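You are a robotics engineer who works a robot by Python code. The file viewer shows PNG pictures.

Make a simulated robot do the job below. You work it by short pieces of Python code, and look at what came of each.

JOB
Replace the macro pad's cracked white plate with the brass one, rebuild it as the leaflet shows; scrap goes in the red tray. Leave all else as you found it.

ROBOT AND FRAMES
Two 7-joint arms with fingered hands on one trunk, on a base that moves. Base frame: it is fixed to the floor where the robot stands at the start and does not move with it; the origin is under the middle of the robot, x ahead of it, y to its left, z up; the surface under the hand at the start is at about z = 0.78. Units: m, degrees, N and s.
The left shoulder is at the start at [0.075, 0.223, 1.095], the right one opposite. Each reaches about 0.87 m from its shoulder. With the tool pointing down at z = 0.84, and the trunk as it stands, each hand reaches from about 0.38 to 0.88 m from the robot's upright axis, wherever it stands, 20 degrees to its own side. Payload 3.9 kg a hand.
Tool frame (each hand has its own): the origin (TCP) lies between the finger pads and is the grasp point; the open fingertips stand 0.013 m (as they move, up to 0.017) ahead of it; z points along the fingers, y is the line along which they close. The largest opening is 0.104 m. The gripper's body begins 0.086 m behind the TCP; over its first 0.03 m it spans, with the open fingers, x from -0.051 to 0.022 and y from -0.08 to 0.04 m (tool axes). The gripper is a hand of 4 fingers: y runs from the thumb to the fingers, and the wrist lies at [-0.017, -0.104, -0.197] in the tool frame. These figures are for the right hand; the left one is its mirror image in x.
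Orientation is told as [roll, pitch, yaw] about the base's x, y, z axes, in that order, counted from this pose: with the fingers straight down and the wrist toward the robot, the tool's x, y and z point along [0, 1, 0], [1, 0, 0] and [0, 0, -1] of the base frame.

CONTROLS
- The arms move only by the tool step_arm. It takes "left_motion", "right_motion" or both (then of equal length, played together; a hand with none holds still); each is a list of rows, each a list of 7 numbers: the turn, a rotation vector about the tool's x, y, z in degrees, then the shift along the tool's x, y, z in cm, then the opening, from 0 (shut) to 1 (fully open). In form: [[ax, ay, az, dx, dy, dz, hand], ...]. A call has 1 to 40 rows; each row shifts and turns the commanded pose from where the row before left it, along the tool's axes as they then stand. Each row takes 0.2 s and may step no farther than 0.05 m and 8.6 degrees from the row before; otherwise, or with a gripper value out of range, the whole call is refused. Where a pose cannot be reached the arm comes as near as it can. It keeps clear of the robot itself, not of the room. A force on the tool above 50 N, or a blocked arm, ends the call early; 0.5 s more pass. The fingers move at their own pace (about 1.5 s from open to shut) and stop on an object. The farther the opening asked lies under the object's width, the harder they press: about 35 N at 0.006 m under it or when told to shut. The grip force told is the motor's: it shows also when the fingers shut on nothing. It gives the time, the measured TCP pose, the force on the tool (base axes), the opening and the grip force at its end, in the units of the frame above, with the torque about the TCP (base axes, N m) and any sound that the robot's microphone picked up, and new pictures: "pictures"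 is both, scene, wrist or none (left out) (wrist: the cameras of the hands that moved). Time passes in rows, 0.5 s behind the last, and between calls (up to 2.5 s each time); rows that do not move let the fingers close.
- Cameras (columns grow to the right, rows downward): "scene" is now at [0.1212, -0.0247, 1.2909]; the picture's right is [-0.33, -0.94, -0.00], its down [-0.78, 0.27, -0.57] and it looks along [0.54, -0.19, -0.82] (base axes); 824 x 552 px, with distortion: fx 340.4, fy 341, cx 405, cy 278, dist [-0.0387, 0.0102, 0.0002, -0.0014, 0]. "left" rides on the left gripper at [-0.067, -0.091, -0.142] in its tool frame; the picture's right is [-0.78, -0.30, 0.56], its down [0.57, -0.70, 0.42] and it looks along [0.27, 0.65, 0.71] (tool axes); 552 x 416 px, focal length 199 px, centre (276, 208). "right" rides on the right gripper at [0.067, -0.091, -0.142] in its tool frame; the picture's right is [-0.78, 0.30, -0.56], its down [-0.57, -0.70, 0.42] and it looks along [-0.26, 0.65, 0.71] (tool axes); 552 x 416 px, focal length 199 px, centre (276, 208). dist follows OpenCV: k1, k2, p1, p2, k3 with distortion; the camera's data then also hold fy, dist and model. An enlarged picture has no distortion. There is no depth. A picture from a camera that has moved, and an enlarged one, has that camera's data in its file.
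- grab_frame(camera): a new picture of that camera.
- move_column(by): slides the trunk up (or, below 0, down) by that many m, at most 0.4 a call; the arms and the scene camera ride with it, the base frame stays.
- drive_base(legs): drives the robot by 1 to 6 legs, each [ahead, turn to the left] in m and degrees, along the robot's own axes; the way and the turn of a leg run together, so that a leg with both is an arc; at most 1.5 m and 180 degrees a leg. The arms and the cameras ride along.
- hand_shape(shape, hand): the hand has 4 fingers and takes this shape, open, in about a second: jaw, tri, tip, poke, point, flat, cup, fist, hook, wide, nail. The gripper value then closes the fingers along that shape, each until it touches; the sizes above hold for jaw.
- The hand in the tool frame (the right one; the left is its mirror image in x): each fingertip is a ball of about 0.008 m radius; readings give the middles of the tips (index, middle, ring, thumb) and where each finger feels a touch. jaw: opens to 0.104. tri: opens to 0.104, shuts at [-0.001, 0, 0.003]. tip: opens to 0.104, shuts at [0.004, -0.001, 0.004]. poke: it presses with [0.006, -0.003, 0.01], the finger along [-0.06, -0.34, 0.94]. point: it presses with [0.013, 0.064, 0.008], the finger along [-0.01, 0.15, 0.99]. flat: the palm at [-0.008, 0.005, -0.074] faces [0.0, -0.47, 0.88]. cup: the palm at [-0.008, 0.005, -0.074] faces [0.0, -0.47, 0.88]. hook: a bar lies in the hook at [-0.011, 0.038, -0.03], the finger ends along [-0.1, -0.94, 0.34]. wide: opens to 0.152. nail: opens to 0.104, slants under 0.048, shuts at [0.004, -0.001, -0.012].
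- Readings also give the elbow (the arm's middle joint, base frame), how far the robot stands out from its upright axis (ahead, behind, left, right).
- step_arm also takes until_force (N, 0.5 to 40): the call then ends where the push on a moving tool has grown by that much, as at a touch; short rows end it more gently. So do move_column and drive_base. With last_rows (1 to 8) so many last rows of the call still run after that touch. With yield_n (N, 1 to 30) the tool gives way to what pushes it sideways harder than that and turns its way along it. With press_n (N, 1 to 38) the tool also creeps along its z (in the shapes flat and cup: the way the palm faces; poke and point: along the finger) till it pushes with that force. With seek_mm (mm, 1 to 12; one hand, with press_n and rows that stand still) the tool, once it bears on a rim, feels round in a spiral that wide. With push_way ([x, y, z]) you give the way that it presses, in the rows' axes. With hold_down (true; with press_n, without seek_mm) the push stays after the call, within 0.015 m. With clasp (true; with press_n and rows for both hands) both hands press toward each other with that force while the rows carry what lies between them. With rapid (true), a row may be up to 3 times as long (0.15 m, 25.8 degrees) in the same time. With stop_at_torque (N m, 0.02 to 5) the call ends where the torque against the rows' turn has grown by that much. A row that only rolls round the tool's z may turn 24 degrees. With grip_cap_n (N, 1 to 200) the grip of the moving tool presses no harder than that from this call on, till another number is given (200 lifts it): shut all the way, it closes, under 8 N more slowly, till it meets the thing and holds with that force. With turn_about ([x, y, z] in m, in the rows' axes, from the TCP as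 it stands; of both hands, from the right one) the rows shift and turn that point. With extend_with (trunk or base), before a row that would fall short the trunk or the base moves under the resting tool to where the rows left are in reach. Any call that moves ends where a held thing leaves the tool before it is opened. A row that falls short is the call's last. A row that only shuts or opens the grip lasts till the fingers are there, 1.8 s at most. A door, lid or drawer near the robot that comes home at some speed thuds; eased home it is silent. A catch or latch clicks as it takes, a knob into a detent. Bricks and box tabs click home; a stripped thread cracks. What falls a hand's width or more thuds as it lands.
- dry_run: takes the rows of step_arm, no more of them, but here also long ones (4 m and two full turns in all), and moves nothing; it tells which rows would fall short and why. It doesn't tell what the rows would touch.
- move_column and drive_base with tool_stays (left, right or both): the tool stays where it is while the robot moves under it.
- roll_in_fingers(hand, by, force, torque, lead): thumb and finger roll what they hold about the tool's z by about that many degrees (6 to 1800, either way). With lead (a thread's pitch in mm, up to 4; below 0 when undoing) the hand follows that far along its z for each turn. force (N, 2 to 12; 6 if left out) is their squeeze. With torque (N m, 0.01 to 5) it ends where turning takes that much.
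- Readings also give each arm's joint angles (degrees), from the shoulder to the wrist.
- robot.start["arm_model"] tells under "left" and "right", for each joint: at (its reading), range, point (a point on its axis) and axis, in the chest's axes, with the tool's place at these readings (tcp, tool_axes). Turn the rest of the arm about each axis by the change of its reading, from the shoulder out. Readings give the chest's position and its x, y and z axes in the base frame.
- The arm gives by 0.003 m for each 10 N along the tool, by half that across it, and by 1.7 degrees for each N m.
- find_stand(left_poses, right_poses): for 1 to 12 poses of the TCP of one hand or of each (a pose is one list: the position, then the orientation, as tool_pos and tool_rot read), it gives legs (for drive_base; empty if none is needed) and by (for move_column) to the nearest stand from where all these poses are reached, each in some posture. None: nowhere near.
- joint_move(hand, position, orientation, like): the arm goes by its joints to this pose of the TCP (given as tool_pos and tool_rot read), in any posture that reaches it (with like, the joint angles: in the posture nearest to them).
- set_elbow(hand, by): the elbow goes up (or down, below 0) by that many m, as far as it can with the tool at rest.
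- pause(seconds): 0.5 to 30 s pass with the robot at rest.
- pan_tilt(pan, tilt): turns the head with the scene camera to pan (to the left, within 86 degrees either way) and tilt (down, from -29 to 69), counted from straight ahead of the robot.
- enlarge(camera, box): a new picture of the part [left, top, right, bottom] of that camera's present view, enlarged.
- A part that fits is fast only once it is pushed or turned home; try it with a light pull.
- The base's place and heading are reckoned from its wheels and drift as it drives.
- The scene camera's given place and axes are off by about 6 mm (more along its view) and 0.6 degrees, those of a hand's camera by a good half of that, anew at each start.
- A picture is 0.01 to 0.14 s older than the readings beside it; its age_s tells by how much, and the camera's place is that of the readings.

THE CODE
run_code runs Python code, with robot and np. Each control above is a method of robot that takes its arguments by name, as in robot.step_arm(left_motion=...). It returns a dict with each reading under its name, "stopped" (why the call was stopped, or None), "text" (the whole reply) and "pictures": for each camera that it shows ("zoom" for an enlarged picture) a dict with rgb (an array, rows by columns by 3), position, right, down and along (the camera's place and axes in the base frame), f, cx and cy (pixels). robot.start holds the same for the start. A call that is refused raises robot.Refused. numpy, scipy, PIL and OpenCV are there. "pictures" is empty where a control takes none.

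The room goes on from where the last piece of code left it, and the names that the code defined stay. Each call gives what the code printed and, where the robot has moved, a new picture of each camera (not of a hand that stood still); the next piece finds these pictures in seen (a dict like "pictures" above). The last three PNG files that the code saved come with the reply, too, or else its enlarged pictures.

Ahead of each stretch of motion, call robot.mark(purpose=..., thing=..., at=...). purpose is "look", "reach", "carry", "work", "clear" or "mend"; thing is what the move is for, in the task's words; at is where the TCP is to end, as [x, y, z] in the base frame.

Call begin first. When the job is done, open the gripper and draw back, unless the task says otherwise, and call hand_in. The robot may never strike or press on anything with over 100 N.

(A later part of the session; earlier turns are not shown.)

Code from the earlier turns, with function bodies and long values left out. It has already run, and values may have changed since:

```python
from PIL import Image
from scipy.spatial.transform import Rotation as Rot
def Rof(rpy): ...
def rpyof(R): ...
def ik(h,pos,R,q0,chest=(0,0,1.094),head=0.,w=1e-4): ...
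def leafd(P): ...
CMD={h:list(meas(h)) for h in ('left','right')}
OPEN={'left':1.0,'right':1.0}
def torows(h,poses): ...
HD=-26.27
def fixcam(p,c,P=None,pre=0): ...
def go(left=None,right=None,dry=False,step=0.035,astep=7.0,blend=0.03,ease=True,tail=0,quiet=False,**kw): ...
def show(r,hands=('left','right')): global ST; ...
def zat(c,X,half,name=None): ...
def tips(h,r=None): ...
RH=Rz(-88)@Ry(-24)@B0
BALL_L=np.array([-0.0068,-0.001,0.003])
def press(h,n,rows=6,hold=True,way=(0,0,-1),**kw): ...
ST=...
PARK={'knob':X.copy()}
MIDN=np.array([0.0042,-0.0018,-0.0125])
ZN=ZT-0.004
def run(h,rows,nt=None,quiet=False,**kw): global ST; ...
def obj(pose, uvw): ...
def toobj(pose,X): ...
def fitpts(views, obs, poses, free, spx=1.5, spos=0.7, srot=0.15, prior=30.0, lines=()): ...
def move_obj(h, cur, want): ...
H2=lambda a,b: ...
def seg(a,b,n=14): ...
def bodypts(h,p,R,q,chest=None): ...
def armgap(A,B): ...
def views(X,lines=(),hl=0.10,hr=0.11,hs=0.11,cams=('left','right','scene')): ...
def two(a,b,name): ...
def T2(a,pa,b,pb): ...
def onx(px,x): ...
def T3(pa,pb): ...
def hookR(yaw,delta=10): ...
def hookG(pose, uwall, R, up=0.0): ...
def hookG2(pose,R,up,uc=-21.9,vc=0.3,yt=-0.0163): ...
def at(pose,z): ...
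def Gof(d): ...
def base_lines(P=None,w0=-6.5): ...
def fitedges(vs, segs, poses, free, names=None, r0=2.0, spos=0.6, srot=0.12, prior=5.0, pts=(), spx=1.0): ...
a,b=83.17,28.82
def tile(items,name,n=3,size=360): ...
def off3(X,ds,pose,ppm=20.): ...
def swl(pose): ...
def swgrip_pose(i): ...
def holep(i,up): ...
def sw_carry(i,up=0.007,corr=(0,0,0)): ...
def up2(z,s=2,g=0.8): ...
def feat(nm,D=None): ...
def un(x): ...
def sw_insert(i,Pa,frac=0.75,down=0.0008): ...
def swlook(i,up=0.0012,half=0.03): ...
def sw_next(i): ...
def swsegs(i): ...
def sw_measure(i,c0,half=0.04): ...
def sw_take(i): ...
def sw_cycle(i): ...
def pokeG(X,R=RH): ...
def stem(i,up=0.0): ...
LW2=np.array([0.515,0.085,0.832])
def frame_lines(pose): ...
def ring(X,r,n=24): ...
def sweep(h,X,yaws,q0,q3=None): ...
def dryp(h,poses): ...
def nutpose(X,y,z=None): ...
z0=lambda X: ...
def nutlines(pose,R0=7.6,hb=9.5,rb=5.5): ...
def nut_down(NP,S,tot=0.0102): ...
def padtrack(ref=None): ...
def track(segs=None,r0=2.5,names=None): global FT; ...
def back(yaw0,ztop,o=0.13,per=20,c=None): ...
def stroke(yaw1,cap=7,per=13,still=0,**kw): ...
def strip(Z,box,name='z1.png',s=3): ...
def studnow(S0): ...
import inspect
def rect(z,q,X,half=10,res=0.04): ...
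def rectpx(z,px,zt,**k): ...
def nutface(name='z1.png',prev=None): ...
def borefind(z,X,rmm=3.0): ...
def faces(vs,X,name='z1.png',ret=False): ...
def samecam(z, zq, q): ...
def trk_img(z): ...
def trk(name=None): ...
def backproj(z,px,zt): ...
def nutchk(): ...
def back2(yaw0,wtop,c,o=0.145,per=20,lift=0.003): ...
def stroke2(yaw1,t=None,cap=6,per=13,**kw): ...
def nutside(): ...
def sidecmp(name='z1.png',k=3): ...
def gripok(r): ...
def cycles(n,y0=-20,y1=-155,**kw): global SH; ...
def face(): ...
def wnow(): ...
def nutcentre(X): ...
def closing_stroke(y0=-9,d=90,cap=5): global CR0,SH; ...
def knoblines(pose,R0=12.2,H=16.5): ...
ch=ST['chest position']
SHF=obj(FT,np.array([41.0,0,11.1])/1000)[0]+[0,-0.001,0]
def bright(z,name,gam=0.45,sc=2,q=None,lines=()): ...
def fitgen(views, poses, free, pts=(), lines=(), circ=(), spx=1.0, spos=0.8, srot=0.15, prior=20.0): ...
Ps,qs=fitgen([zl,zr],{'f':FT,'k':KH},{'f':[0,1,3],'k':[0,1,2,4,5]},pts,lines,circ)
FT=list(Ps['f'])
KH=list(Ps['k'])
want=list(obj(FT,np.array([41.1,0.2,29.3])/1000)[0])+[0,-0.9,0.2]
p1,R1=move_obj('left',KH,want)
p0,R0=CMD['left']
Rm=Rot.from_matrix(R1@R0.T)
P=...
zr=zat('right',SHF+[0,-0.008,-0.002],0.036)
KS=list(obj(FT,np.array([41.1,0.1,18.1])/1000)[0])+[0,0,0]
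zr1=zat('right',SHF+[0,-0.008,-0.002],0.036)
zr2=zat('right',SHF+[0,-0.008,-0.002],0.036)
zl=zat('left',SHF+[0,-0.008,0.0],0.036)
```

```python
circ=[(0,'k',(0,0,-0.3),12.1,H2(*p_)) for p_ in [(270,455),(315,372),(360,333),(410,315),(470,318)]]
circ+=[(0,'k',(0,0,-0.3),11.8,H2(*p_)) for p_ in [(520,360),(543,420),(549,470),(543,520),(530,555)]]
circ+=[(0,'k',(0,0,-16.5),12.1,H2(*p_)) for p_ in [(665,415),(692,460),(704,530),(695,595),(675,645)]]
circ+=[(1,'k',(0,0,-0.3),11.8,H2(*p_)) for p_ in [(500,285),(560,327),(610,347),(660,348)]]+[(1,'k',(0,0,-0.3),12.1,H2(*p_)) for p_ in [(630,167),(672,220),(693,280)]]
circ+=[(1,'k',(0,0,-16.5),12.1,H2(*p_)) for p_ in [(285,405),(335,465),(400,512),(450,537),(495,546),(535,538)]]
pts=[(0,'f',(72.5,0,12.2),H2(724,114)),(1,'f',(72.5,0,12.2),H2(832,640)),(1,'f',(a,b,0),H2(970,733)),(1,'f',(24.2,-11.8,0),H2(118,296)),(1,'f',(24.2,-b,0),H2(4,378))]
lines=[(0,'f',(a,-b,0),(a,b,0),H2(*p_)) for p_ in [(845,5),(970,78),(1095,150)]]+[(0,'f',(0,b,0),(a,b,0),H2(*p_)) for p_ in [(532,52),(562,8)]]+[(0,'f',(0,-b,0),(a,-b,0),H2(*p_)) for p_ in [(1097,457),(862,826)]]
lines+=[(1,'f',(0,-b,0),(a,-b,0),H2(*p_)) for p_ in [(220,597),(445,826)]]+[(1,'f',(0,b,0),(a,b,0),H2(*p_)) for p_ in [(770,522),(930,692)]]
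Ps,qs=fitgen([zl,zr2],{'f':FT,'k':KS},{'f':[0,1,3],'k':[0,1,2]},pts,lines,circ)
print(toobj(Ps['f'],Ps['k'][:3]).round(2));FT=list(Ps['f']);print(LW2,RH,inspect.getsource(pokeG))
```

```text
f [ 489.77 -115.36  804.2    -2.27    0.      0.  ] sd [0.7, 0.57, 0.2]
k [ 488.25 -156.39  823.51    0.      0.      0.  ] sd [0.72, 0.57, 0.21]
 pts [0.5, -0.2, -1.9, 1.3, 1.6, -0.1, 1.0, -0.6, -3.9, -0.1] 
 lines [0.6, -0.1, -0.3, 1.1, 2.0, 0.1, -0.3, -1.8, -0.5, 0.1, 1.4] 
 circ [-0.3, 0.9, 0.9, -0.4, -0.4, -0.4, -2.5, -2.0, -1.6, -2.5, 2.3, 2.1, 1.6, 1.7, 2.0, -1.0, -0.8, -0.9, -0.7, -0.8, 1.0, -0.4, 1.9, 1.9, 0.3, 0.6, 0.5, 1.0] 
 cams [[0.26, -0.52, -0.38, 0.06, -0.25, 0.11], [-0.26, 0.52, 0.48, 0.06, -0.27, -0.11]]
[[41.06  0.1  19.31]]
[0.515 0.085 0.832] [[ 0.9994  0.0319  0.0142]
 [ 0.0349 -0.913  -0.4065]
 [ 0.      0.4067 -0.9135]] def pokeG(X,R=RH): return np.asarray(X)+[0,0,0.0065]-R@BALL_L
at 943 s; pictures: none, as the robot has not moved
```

```python
XK=np.array(Ps['k'][:3]);Gq=pokeG(XK)+[0,0.0013,0];p,R=CMD['left']
q,e=ik('left',Gq,RH,np.array(ST['left_joint angles']),ch,HD);B=bodypts('left',Gq,RH,q);print(e,min((round(leafd(x)-r_,3),k) for x,r_,k in B),armgap(B,Br),BALL_L)
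print(dryp('left',[(p+[0,0,0.022],R),(Gq+[0,0,0.028],RH),(Gq,RH)]))
robot.mark(purpose='clear',thing='knob',at=(Gq+[0,0,0.028]).tolist())
r=run('left',[[0,0,0,0,0,0.08,0.05],[0,0,0,0,0,0,0.27]],quiet=True)
p,R=CMD['left']
r=go(left=[(p+[0,0,0.024],R,0.27),(Gq+[0,0,0.028],RH,0.27)],step=0.014,astep=8.2,blend=0.01)
r=robot.hand_shape(shape='poke',hand='left');OPEN['left']=1.0;show(r)
vs=views(XK,[],0.05,0.05,0.06)
```

```text
0.0002592373455176902 (np.float64(0.068), 'idx') (0.145, 'idx', 'idx') [-0.0068 -0.001   0.003 ]
every row is in reach
t=945.0 stop=None F=[0.7, -0.1, -0.2] T=[0.01, -0.04, 0.0] w=0.0277 gf=0.0 yaw=-28.0 
t=948.0 stopped=None
 left: pos [0.4952, -0.1551, 0.8616] rot [-0.1, -24.0, -88.0] F [0.5, -0.5, -0.8] T [0.0, 0.0, 0.0] w 0.0274 gf 0.0 tips [-0.009, 0.0222, 0.0038] [-0.0006, -0.0216, 0.0028]
  left cmd-aim [ 0.3 -0.   0.1] cam-cmd [ 1.2 -0.7 -1.2] read-cmd [-0.1 -0.5  0.4] rot cam-cmd [0.03 0.04 0.  ]
t=949.6 stopped=None
 left: pos [0.4947, -0.1551, 0.8616] rot [-0.1, -23.9, -88.0] F [-0.3, -0.4, -0.2] T [0.02, 0.01, 0.01] w 0.0 gf 0.1 tips [-0.0058, -0.0055, 0.0011] [-0.018, 0.0031, -0.0342]
 right: pos [0.2756, -0.2513, 0.8303] rot [0.1, 3.2, 4.9] F [-0.8, 0.0, 0.6] T [0.0, 0.0, 0.02] w 0.0311 gf 0.1 tips [0.0091, 0.0228, 0.0036] [-0.0001, -0.0237, 0.0024]
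at 950 s; pictures: scene, left, z1.png, z2.png, z3.png
```

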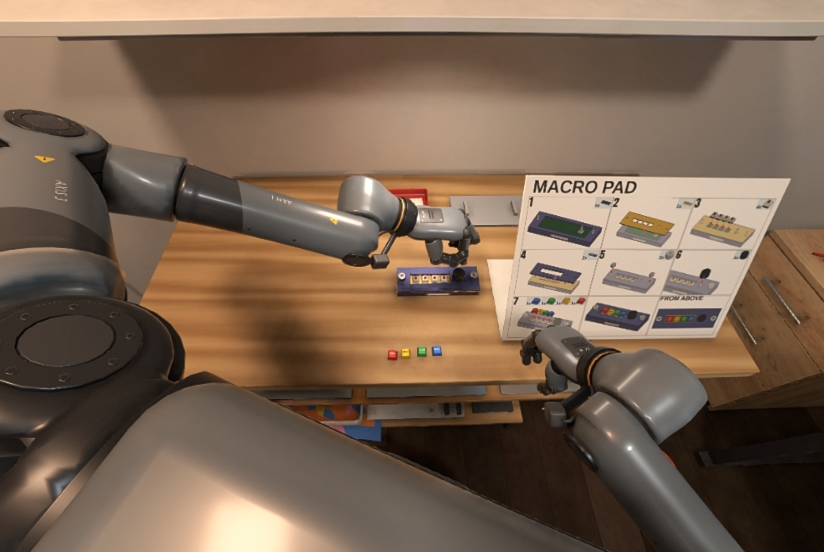

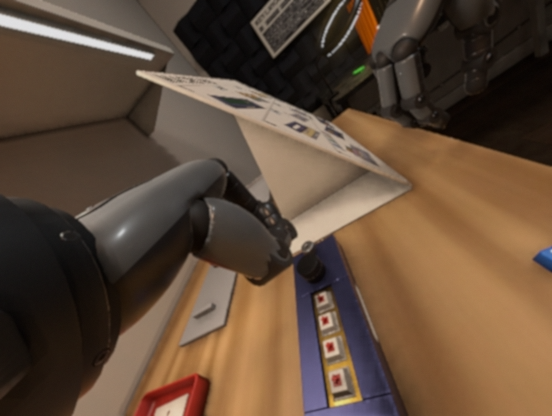

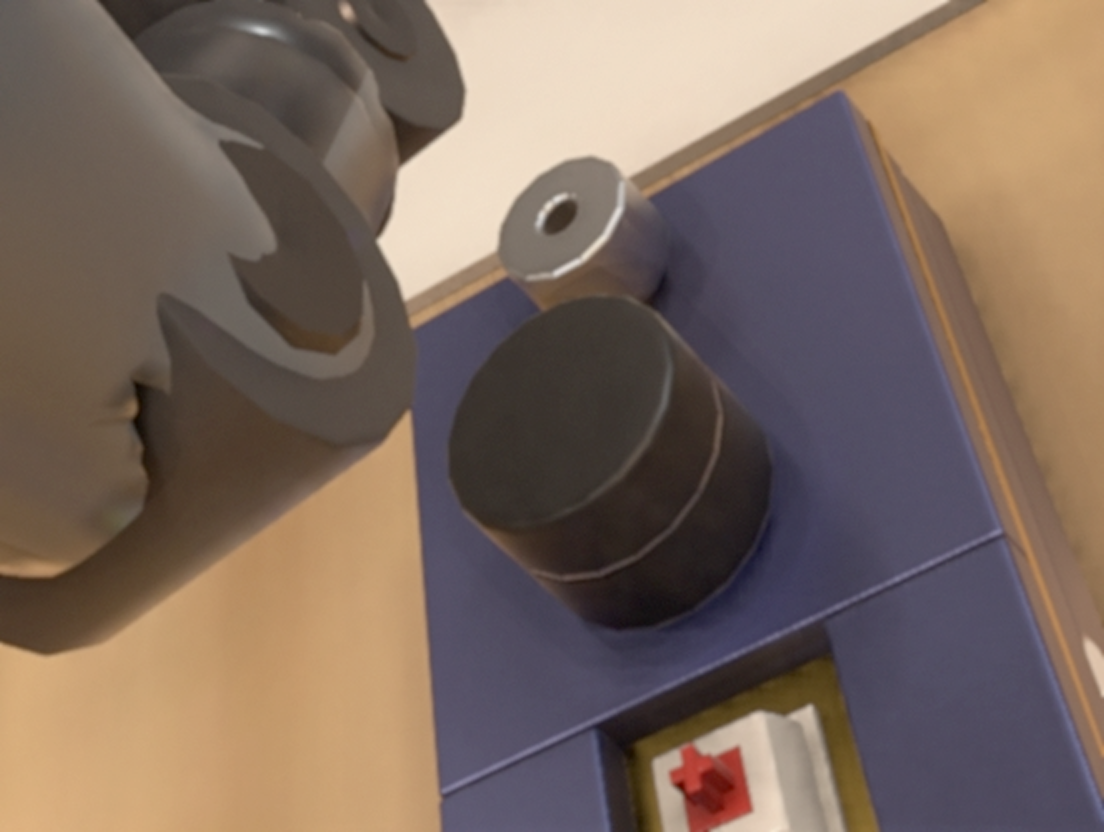

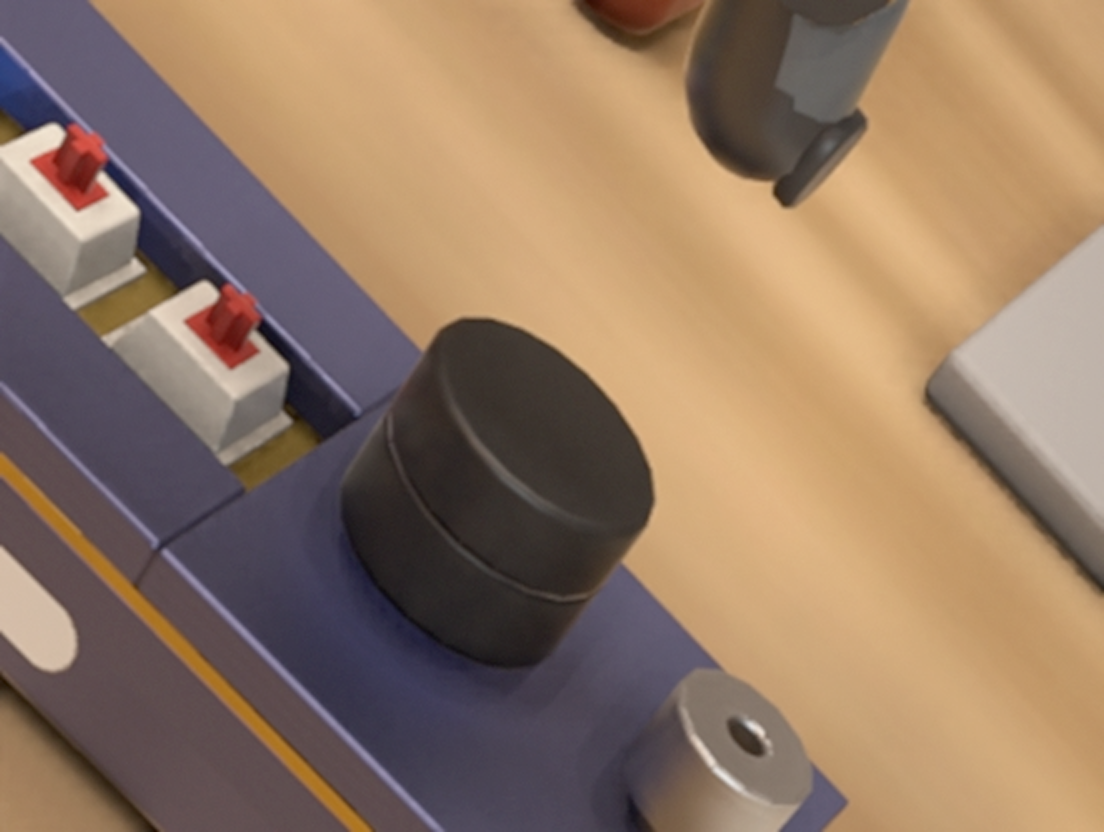

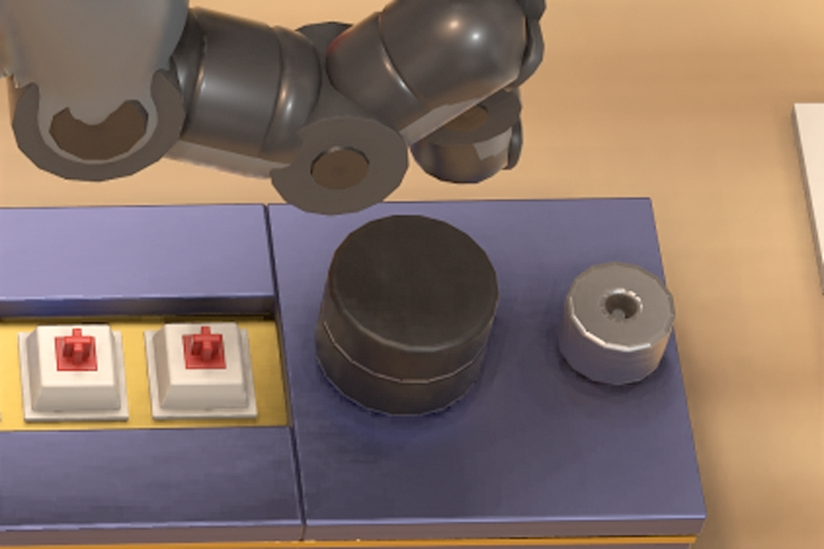

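```python
zr0=zat('right',XK-[0,0,0.008],0.03)
robot.mark(purpose='work',thing='knob',at=Gq.tolist())
r=go(left=[(Gq+[0,-0.0015,0.004],RH,1.0)],step=0.008)
print(r['left_fingertips'][0],tips('left')[0],XK)
r=press('left',15,rows=6,hold=False)
zr1=zat('right',XK-[0,0,0.008],0.03)
ims=[]
for z in (zr0,zr1):
    bright(z,'t.png',sc=1,q=fixcam(z,'right'),lines=knoblines(list(XK)+[0,0,0])+nutlines(list(obj(FT,np.array([72.5,0,12.2])/1000)[0])+[0,0,0])[:1]+frame_lines(FT)[:2]);ims.append(np.array(Image.open('t.png')))
Image.fromarray(np.hstack(ims)).resize((1656,624)).save('z1.png')
```

```text
t=951.1 stopped=None
 left: pos [0.4948, -0.1561, 0.8381] rot [-0.1, -23.9, -88.0] F [-0.7, 0.8, 0.2] T [0.03, 0.01, 0.0] w 0.0 gf 0.1 tips [-0.0061, -0.0109, -0.0016] [-0.0178, -0.0004, -0.0349]
  left cmd-aim [-0.3 -0.   0.2] cam-cmd [ 0.5  1.4 -0.9] read-cmd [ 0.1 -0.   0.8] rot cam-cmd [ 0.16  0.12 -0.06]
[-0.0061, -0.0109, -0.0016] [ 0.4884 -0.1454  0.8345] [ 0.4883 -0.1564  0.8235]
t=952.8 stopped=None
 left: pos [0.4949, -0.1547, 0.8319] rot [0.1, -24.2, -88.0] F [1.2, 6.0, 15.2] T [0.12, 0.12, -0.07] w 0.0 gf 0.0 tips [-0.006, -0.0098, -0.0017] [-0.0187, 0.0025, -0.0346]
 extra {'left_mean force': [0.86, 2.77, 12.89], 'left_touch': [[-0.011, -0.0082, 0.0068], None, None, None], 'right_mean force': [-0.18, -0.07, -0.21]}
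at 953 s; pictures: scene, left, t.png, z1.png
```

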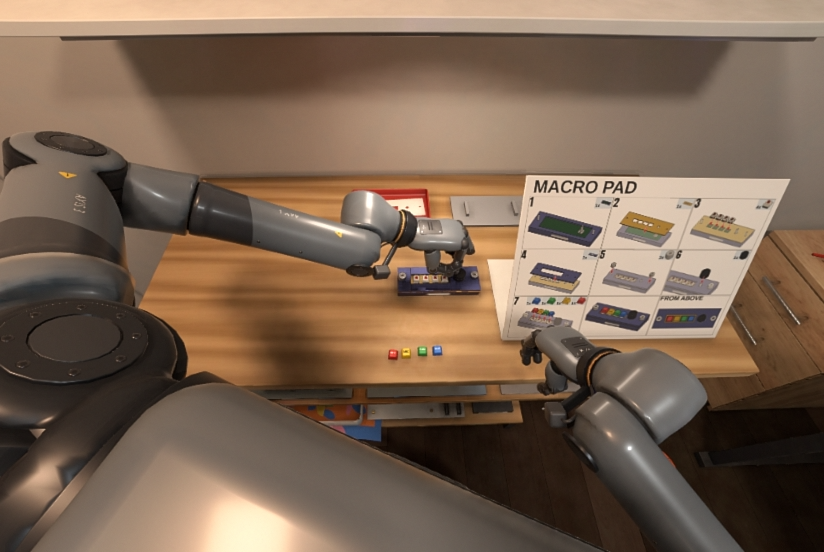

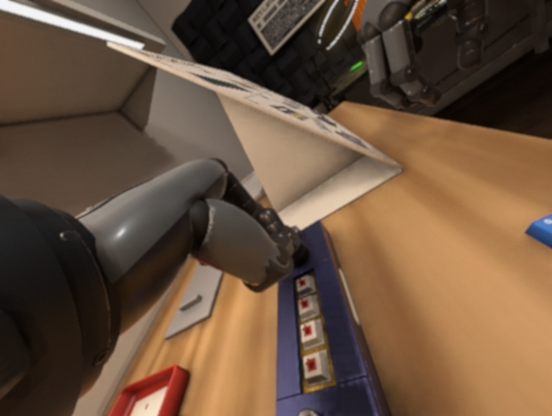

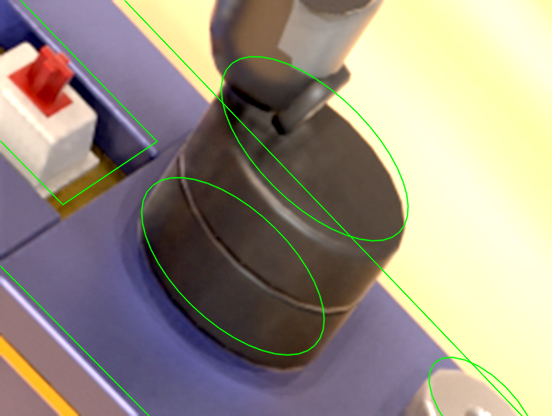

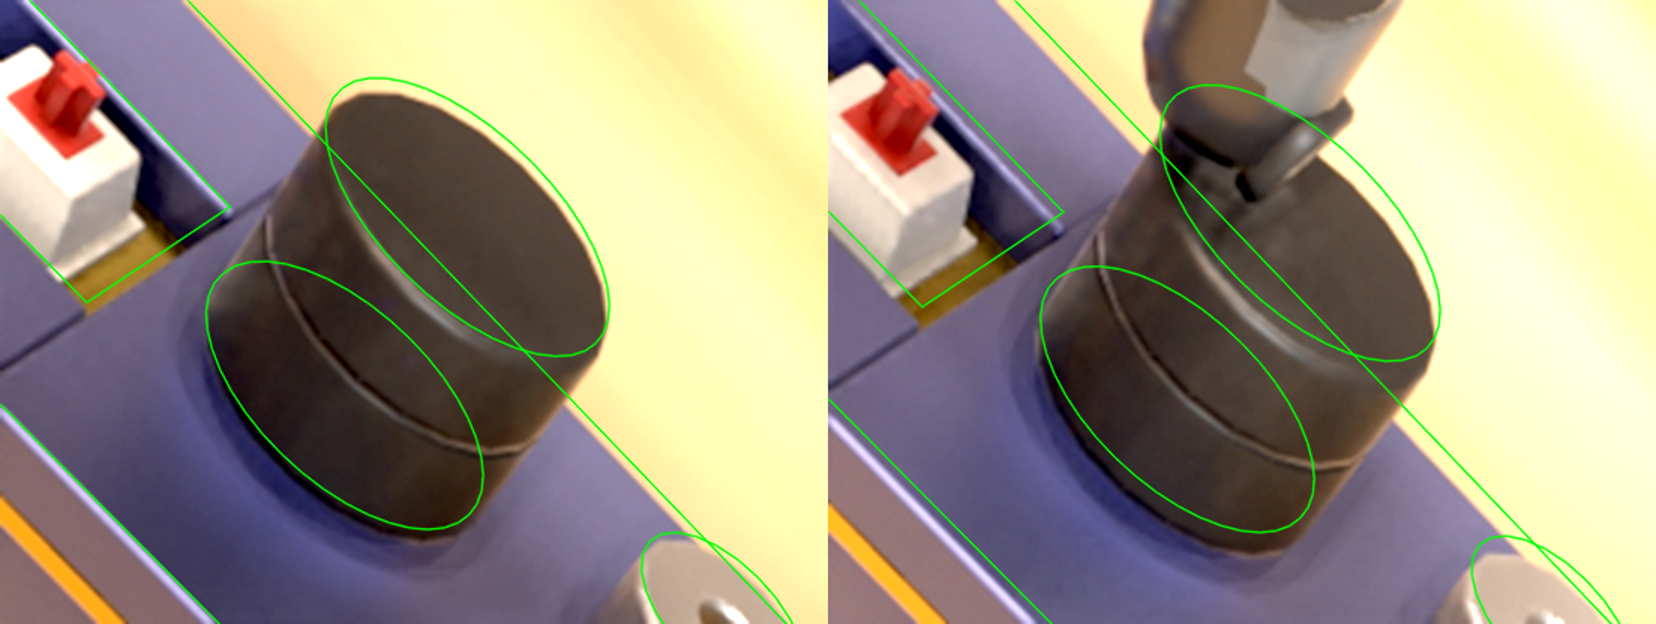

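```python
p,R=CMD['left'];LW3=np.array([0.517,0.06,0.835])
robot.mark(purpose='clear',thing='knob',at=LW3.tolist())
r=go(left=[(p+[0,0.003,0.018],RH,1.0),(np.array([0.505,-0.04,0.853]),RH,1.0),(LW3,RH,1.0)],step=0.03,blend=0.02)
print(r['left_fingertips'])
XC=np.array([0.343,-0.056,0.785])
vc=[zat('scene',XC,0.07,'z1.png'),zat('right',XC,0.07,'z2.png')]
z=zat('scene',LW3+[0,0,0.02],0.08,'z3.png')
```

```text
t=955.3 stopped=None
 left: pos [0.5168, 0.0603, 0.8352] rot [-0.1, -23.9, -88.0] F [0.0, -0.4, 0.1] T [0.0, -0.02, 0.0] w 0.0 gf 0.0 tips [-0.0065, -0.0112, -0.0005] [-0.0167, 0.0014, -0.0341]
  left cmd-aim [-0.3 -0.1  0.1] cam-cmd [ 2.3 -0.6  0.3] read-cmd [0.1 0.4 0.1] rot cam-cmd [ 0.04  0.11 -0.08]
[[-0.0065, -0.0112, -0.0005], [0.0112, -0.0038, -0.0456], [0.03, -0.0065, -0.0543], [-0.0167, 0.0014, -0.0341]]
at 955 s; pictures: scene, left, z1.png, z2.png, z3.png
```

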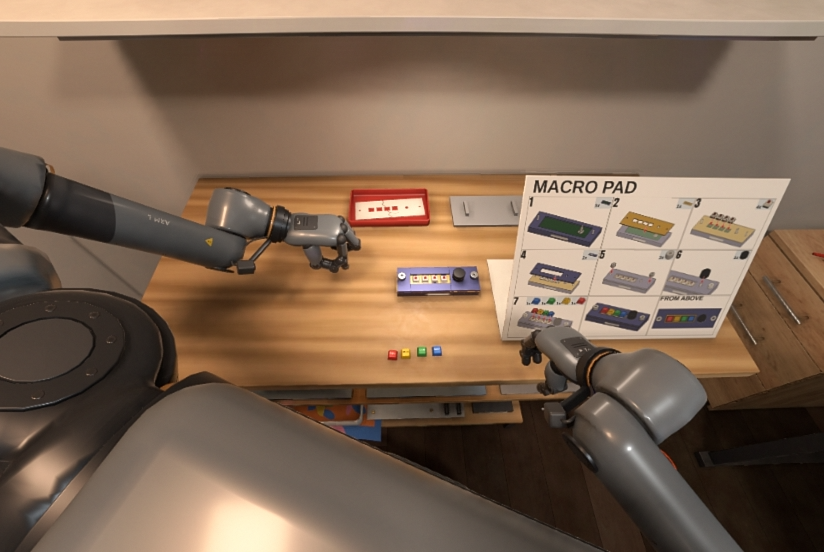

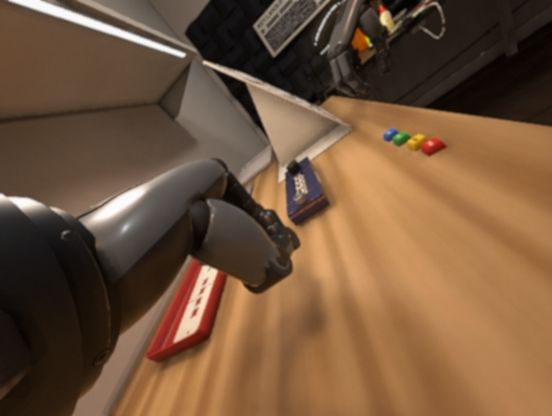

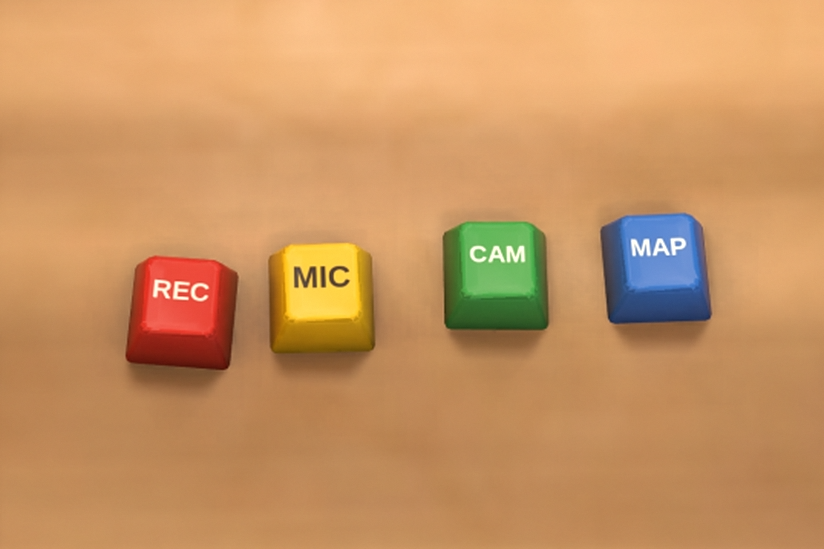

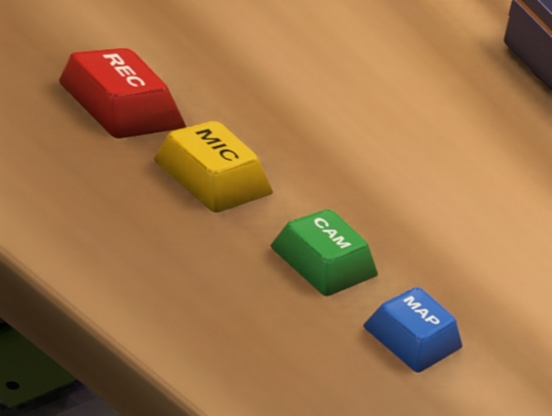

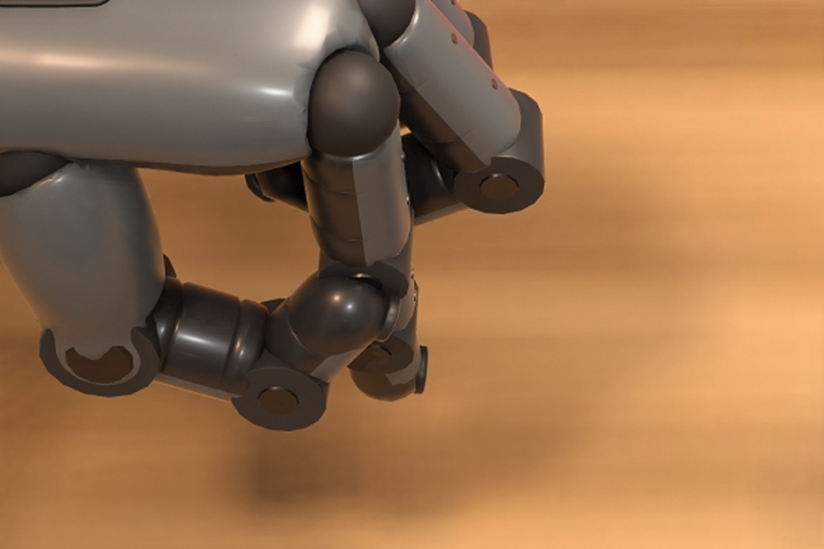

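```python
hc=8.65
cp={'red':([(124,361),(231,371)],[(59,83),(114,138),(186,126)]),'yellow':([(269,353),(376,351)],[(154,161),(216,212),(273,192)]),'green':([(444,330),(550,330)],[(270,247),(328,296),(379,273)]),'blue':([(607,324),(712,320)],[(363,326),(417,373),(464,345)])}
obs=[]
for n,(s_,r_) in cp.items():
    obs+=[(0,n,(-hc,-hc,0.2),s_[0]),(0,n,(hc,-hc,0.2),s_[1]),(1,n,(-hc,-hc,0.2),r_[0]),(1,n,(hc,-hc,0.2),r_[1]),(1,n,(hc,hc,0.2),r_[2])]
P0={'red':[0.3418,-0.016,0.78,0,0,0],'yellow':[0.3418,-0.040,0.78,0,0,0],'green':[0.3447,-0.070,0.78,0,0,0],'blue':[0.3433,-0.0975,0.78,0,0,0]}
CAPS,qs=fitpts(vc,obs,P0,{n:[0,1,3] for n in P0},spos=0.7)
C=np.array([0.489,-0.116,0.8042]);vs=views(C,frame_lines(FT),0.10,0.11,0.11)
```

```text
red [340.83 -15.83 780.    -9.08   0.     0.  ] sd [0.57, 0.59, 0.92]
yellow [341.73 -39.78 780.    -2.04   0.     0.  ] sd [0.58, 0.57, 0.9]
green [343.64 -69.95 780.    -2.95   0.     0.  ] sd [0.59, 0.55, 0.95]
blue [343.08 -97.56 780.    -1.69   0.     0.  ] sd [0.6, 0.54, 0.92]
 rms px 1.41 bad [] lines []
 cams [[0.36, 0.08, -0.06, -0.01, 0.0, 0.05], [-0.35, -0.08, 0.02, 0.05, 0.02, -0.05]]
at 955 s; pictures: z1.png, z2.png, z3.png
```

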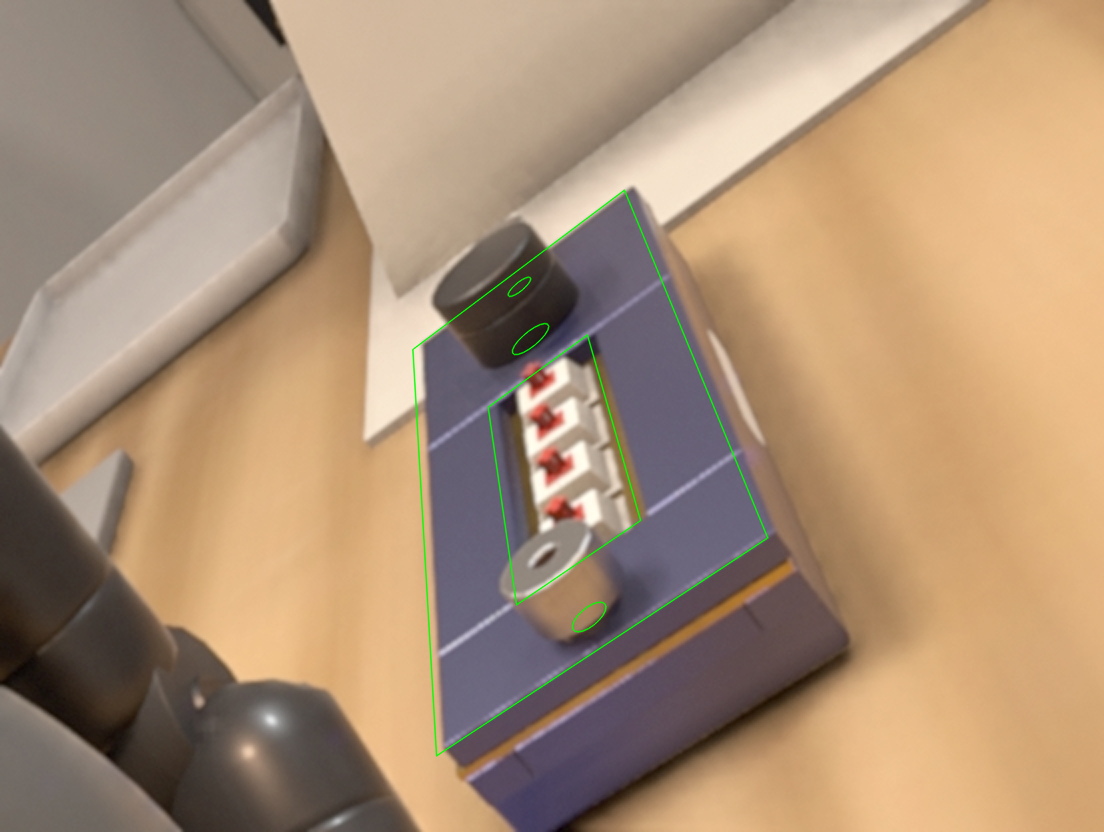

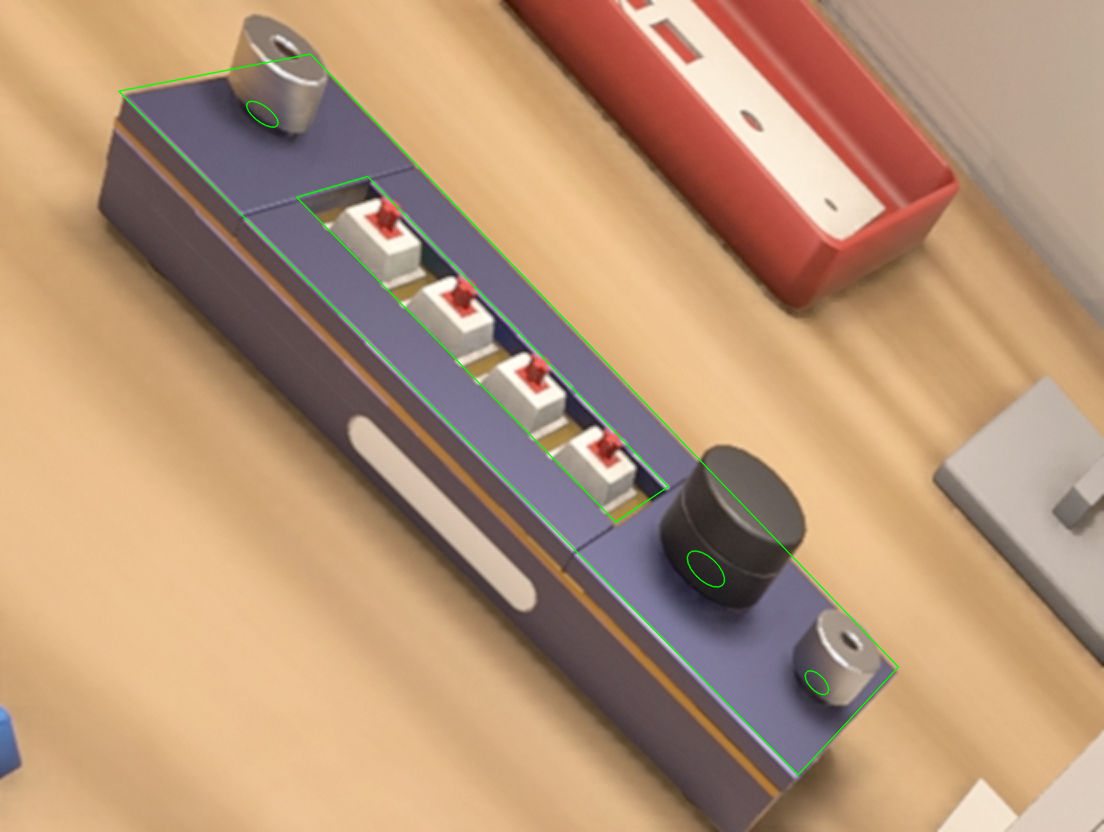

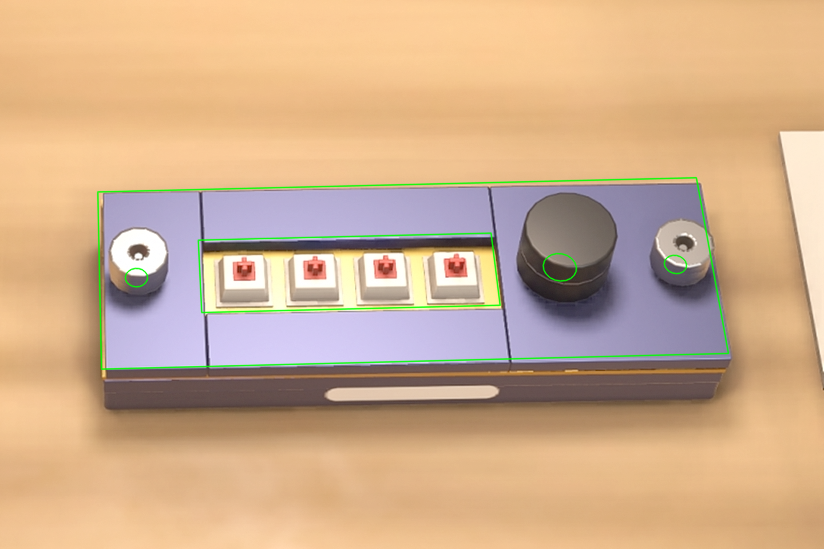

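```python
obs=[(0,'f',(a,-b,0),(632,186)),(0,'f',(-a,-b,0),(771,534)),(0,'f',(-a,b,0),(445,748)),(0,'f',(-56,-b,0),(741,451)),(0,'f',(-56,b,0),(440,655)),(0,'f',(24.2,-b,0),(670,276)),(0,'f',(24.2,b,0),(430,448)),
(1,'f',(-a,-b,0),(124,96)),(1,'f',(a,-b,0),(796,777)),(1,'f',(a,b,0),(897,669)),(1,'f',(-56,-b,0),(245,217)),(1,'f',(-56,b,0),(414,167)),(1,'f',(24.2,-b,0),(577,554)),
(2,'f',(-a,b,0),(104,193)),(2,'f',(a,b,0),(700,184)),(2,'f',(a,-b,0),(729,358)),(2,'f',(-a,-b,0),(106,371))]
for j,L_ in enumerate([[(557,505),(548,459),(540,413),(533,372)],[(390,205),(465,286),(539,363),(611,437)],[(244,263),(315,262),(386,261),(457,260)]]):
    obs+=[(j,'s',(19.05*(i-1.5),0,0),L_[i]) for i in range(4)]
obs=[(j,n,m,(px if j==2 else H2(*px))) for j,n,m,px in obs]
Ps,qs=fitpts(vs,obs,{'f':FT,'s':list(obj(FT,np.array([-16.6,0,6])/1000)[0])+[FT[3],0,0]},{'f':[0,1,3],'s':[0,1,2,3]},spos=0.8)
FT=list(Ps['f']);STEM=[obj(Ps['s'],np.array([19.05*(i-1.5),0,0])/1000)[0] for i in range(4)];KU=[toobj(FT,s_)[0] for s_ in STEM];print(np.round(KU,2))
def cap_pose(n,z=ZN):
    c=CAPS[n];R_=Rof([0,0,c[3]-19]);G=np.array(c[:3])-R_@np.r_[MIDN[:2],0];G[2]=z;return G,R_
for n in CAPS: print(n,cap_pose(n)[0],PARK[n]['cmd'][0],rpyof(PARK[n]['cmd'][1]))
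```

```text
f [ 488.89 -116.43  804.2    -2.61    0.      0.  ] sd [0.56, 0.55, 0.16]
s [490.33 -99.64 809.51  -2.84   0.     0.  ] sd [0.58, 0.56, 0.27, 0.48]
 rms px 0.94 bad [] lines []
 cams [[0.72, 0.36, 0.63, -0.02, -0.0, 0.01], [-0.54, -0.49, 0.19, 0.02, -0.0, -0.03], [-0.18, 0.13, 0.44, -0.05, -0.01, 0.02]]
[[-45.42   0.79   5.31]
 [-26.37   0.72   5.31]
 [ -7.32   0.64   5.31]
 [ 11.73   0.56   5.31]]
red [ 0.3404 -0.0204  0.776 ] [ 0.3433 -0.0177  0.7764] [ -0.0368  -0.0542 -20.8665]
yellow [ 0.3419 -0.0443  0.776 ] [ 0.3433 -0.0467  0.7761] [  0.0341  -0.0114 -20.8907]
green [ 0.3437 -0.0745  0.776 ] [ 0.3434 -0.0757  0.7762] [  0.0125   0.0855 -16.8688]
blue [ 0.3433 -0.1021  0.776 ] [ 0.3433 -0.1044  0.7758] [  0.0198   0.0486 -16.8759]
at 955 s; pictures: none, as the robot has not moved
```

```python
def key_pose(i,w):
    R_=Rof([0,0,FT[3]-19]);X=obj(FT,np.array([KU[i][0],0.5,w])/1000)[0];G=X-R_@np.r_[MIDN[:2],0];G[2]=X[2]-0.004;return G,R_
R0=CMD['right'][1];ql=np.array(ST['left_joint angles']);Bl=bodypts('left',*CMD['left'],ql);q=np.array(ST['right_joint angles']);ch=ST['chest position']
for n,i in (('blue',3),('green',2),('yellow',1),('red',0)):
    G,R_=cap_pose(n);Gk,Rk=key_pose(i,2)
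    print(n,dryp('right',[(np.array([0.29,-0.20,0.835]),Rof([0,2,-5])),(G+[0,0,0.03],R_),(G,R_),(G+[0,0,0.045],R_),(Gk+[0,0,0.02],Rk),(Gk,Rk)]))
    for P_,Q_ in ((G,R_),(Gk,Rk)):
        q,e=ik('right',P_,Q_,q,ch,HD);B=bodypts('right',P_,Q_,q);print('  ',round(e,4),q.round(0),min((round(leafd(x)-r_,3),k) for x,r_,k in B),armgap(B,Bl))
```

```text
blue every row is in reach
   0.0001 [  2.  11. -67. 113. -26. -86.  61.] (np.float64(0.065), 'ring') (0.156, 'idx', 'idx')
   0.0 [ 23.  -0. -53.  92. -12. -83.  56.] (np.float64(0.059), 'palm') (0.081, 'cam', 'idx')
green every row is in reach
   0.0 [  5.   9. -71. 110. -27. -89.  66.] (np.float64(0.092), 'ring') (0.137, 'idx', 'idx')
   0.0 [ 25.  -1. -56.  90. -12. -84.  59.] (np.float64(0.077), 'palm') (0.069, 'cam', 'idx')
yellow every row is in reach
   0.0 [  8.   6. -75. 108. -26. -91.  70.] (np.float64(0.122), 'ring') (0.121, 'idx', 'idx')
   0.0 [ 27.  -2. -58.  89. -11. -85.  62.] (np.float64(0.095), 'palm') (0.059, 'cam', 'idx')
red every row is in reach
   0.0 [ 10.   1. -78. 102. -27. -97.  78.] (np.float64(0.145), 'ring') (0.114, 'idx', 'idx')
   0.0 [ 29.  -3. -61.  87. -10. -85.  65.] (np.float64(0.114), 'palm') (0.051, 'cam', 'idx')
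at 955 s; pictures: scene
```

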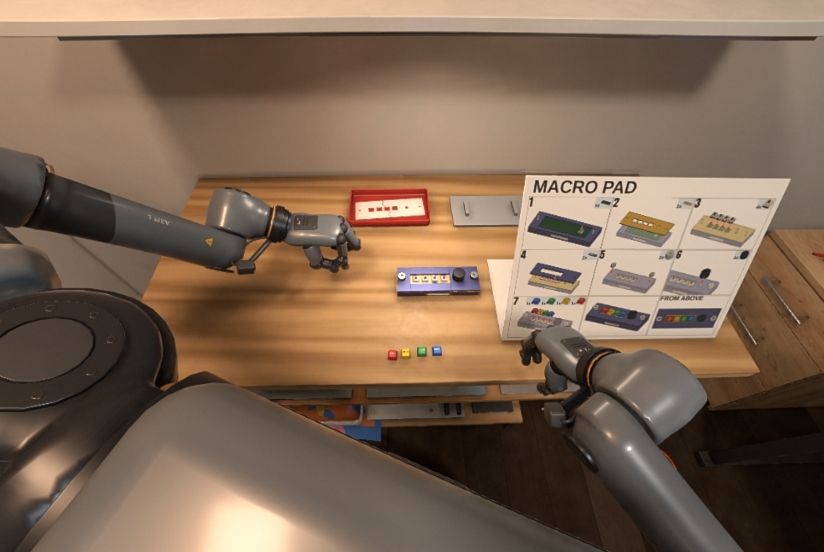

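```python
G,R_=cap_pose('blue')
robot.mark(purpose='reach',thing='blue keycap',at=G.tolist())
r=robot.hand_shape(shape='nail',hand='right');OPEN['right']=1.0;show(r,('right',))
r=go(right=[(np.array([0.288,-0.195,0.832]),Rof([0,2,-5]),0.6),(G+[-0.004,-0.006,0.032],R_,0.27),(G+[0,0,0.014],R_,0.27),(G+[0,0,0.004],R_,0.27)],step=0.022,blend=0.012,tail=1)
print(r['right_fingertips'],tips('right'))
def caplines(pose):
    sq=lambda h_,w:np.array([[-h_,-h_,w],[h_,-h_,w],[h_,h_,w],[-h_,h_,w],[-h_,-h_,w]])/1000
    return [obj(pose,sq(8.9,0)),obj(pose,sq(6.3,9.2))]
vs=views(np.array(CAPS['blue'][:3])+[0,0,0.005],caplines(CAPS['blue']),0.05,0.04,0.05)
```

```text
t=956.2 stopped=None
 right: pos [0.2736, -0.2503, 0.8311] rot [0.1, 3.2, 4.9] F [-0.7, -0.3, -0.1] T [0.03, 0.0, 0.02] w 0.1002 gf 0.0 tips [0.0121, 0.0541, 0.0043] [0.0002, -0.0593, 0.0018]
t=959.1 stopped=None
 right: pos [0.3419, -0.1035, 0.7805] rot [-0.2, 0.2, -20.8] F [-0.6, -0.1, -0.8] T [-0.04, 0.02, -0.01] w 0.027 gf 0.1 tips [0.0088, 0.0197, -0.0126] [0.0008, -0.0228, -0.013]
  right cmd-aim [ 0.2 -0.5 -0.4] cam-cmd [-1.3 -1.2  1.2] read-cmd [-1.6 -0.9  0.9] rot cam-cmd [0.12 0.06 0.03]
[[0.0088, 0.0197, -0.0126], [-0.0112, -0.0027, -0.0463], [-0.0308, -0.0068, -0.0543], [0.0008, -0.0228, -0.013]] [[ 0.3642 -0.1019  0.7927]
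 [ 0.3363 -0.1127  0.8265]
 [ 0.3255 -0.1295  0.8346]
 [ 0.3216 -0.0944  0.7932]]
at 959 s; pictures: scene, right, z1.png, z2.png, z3.png
```

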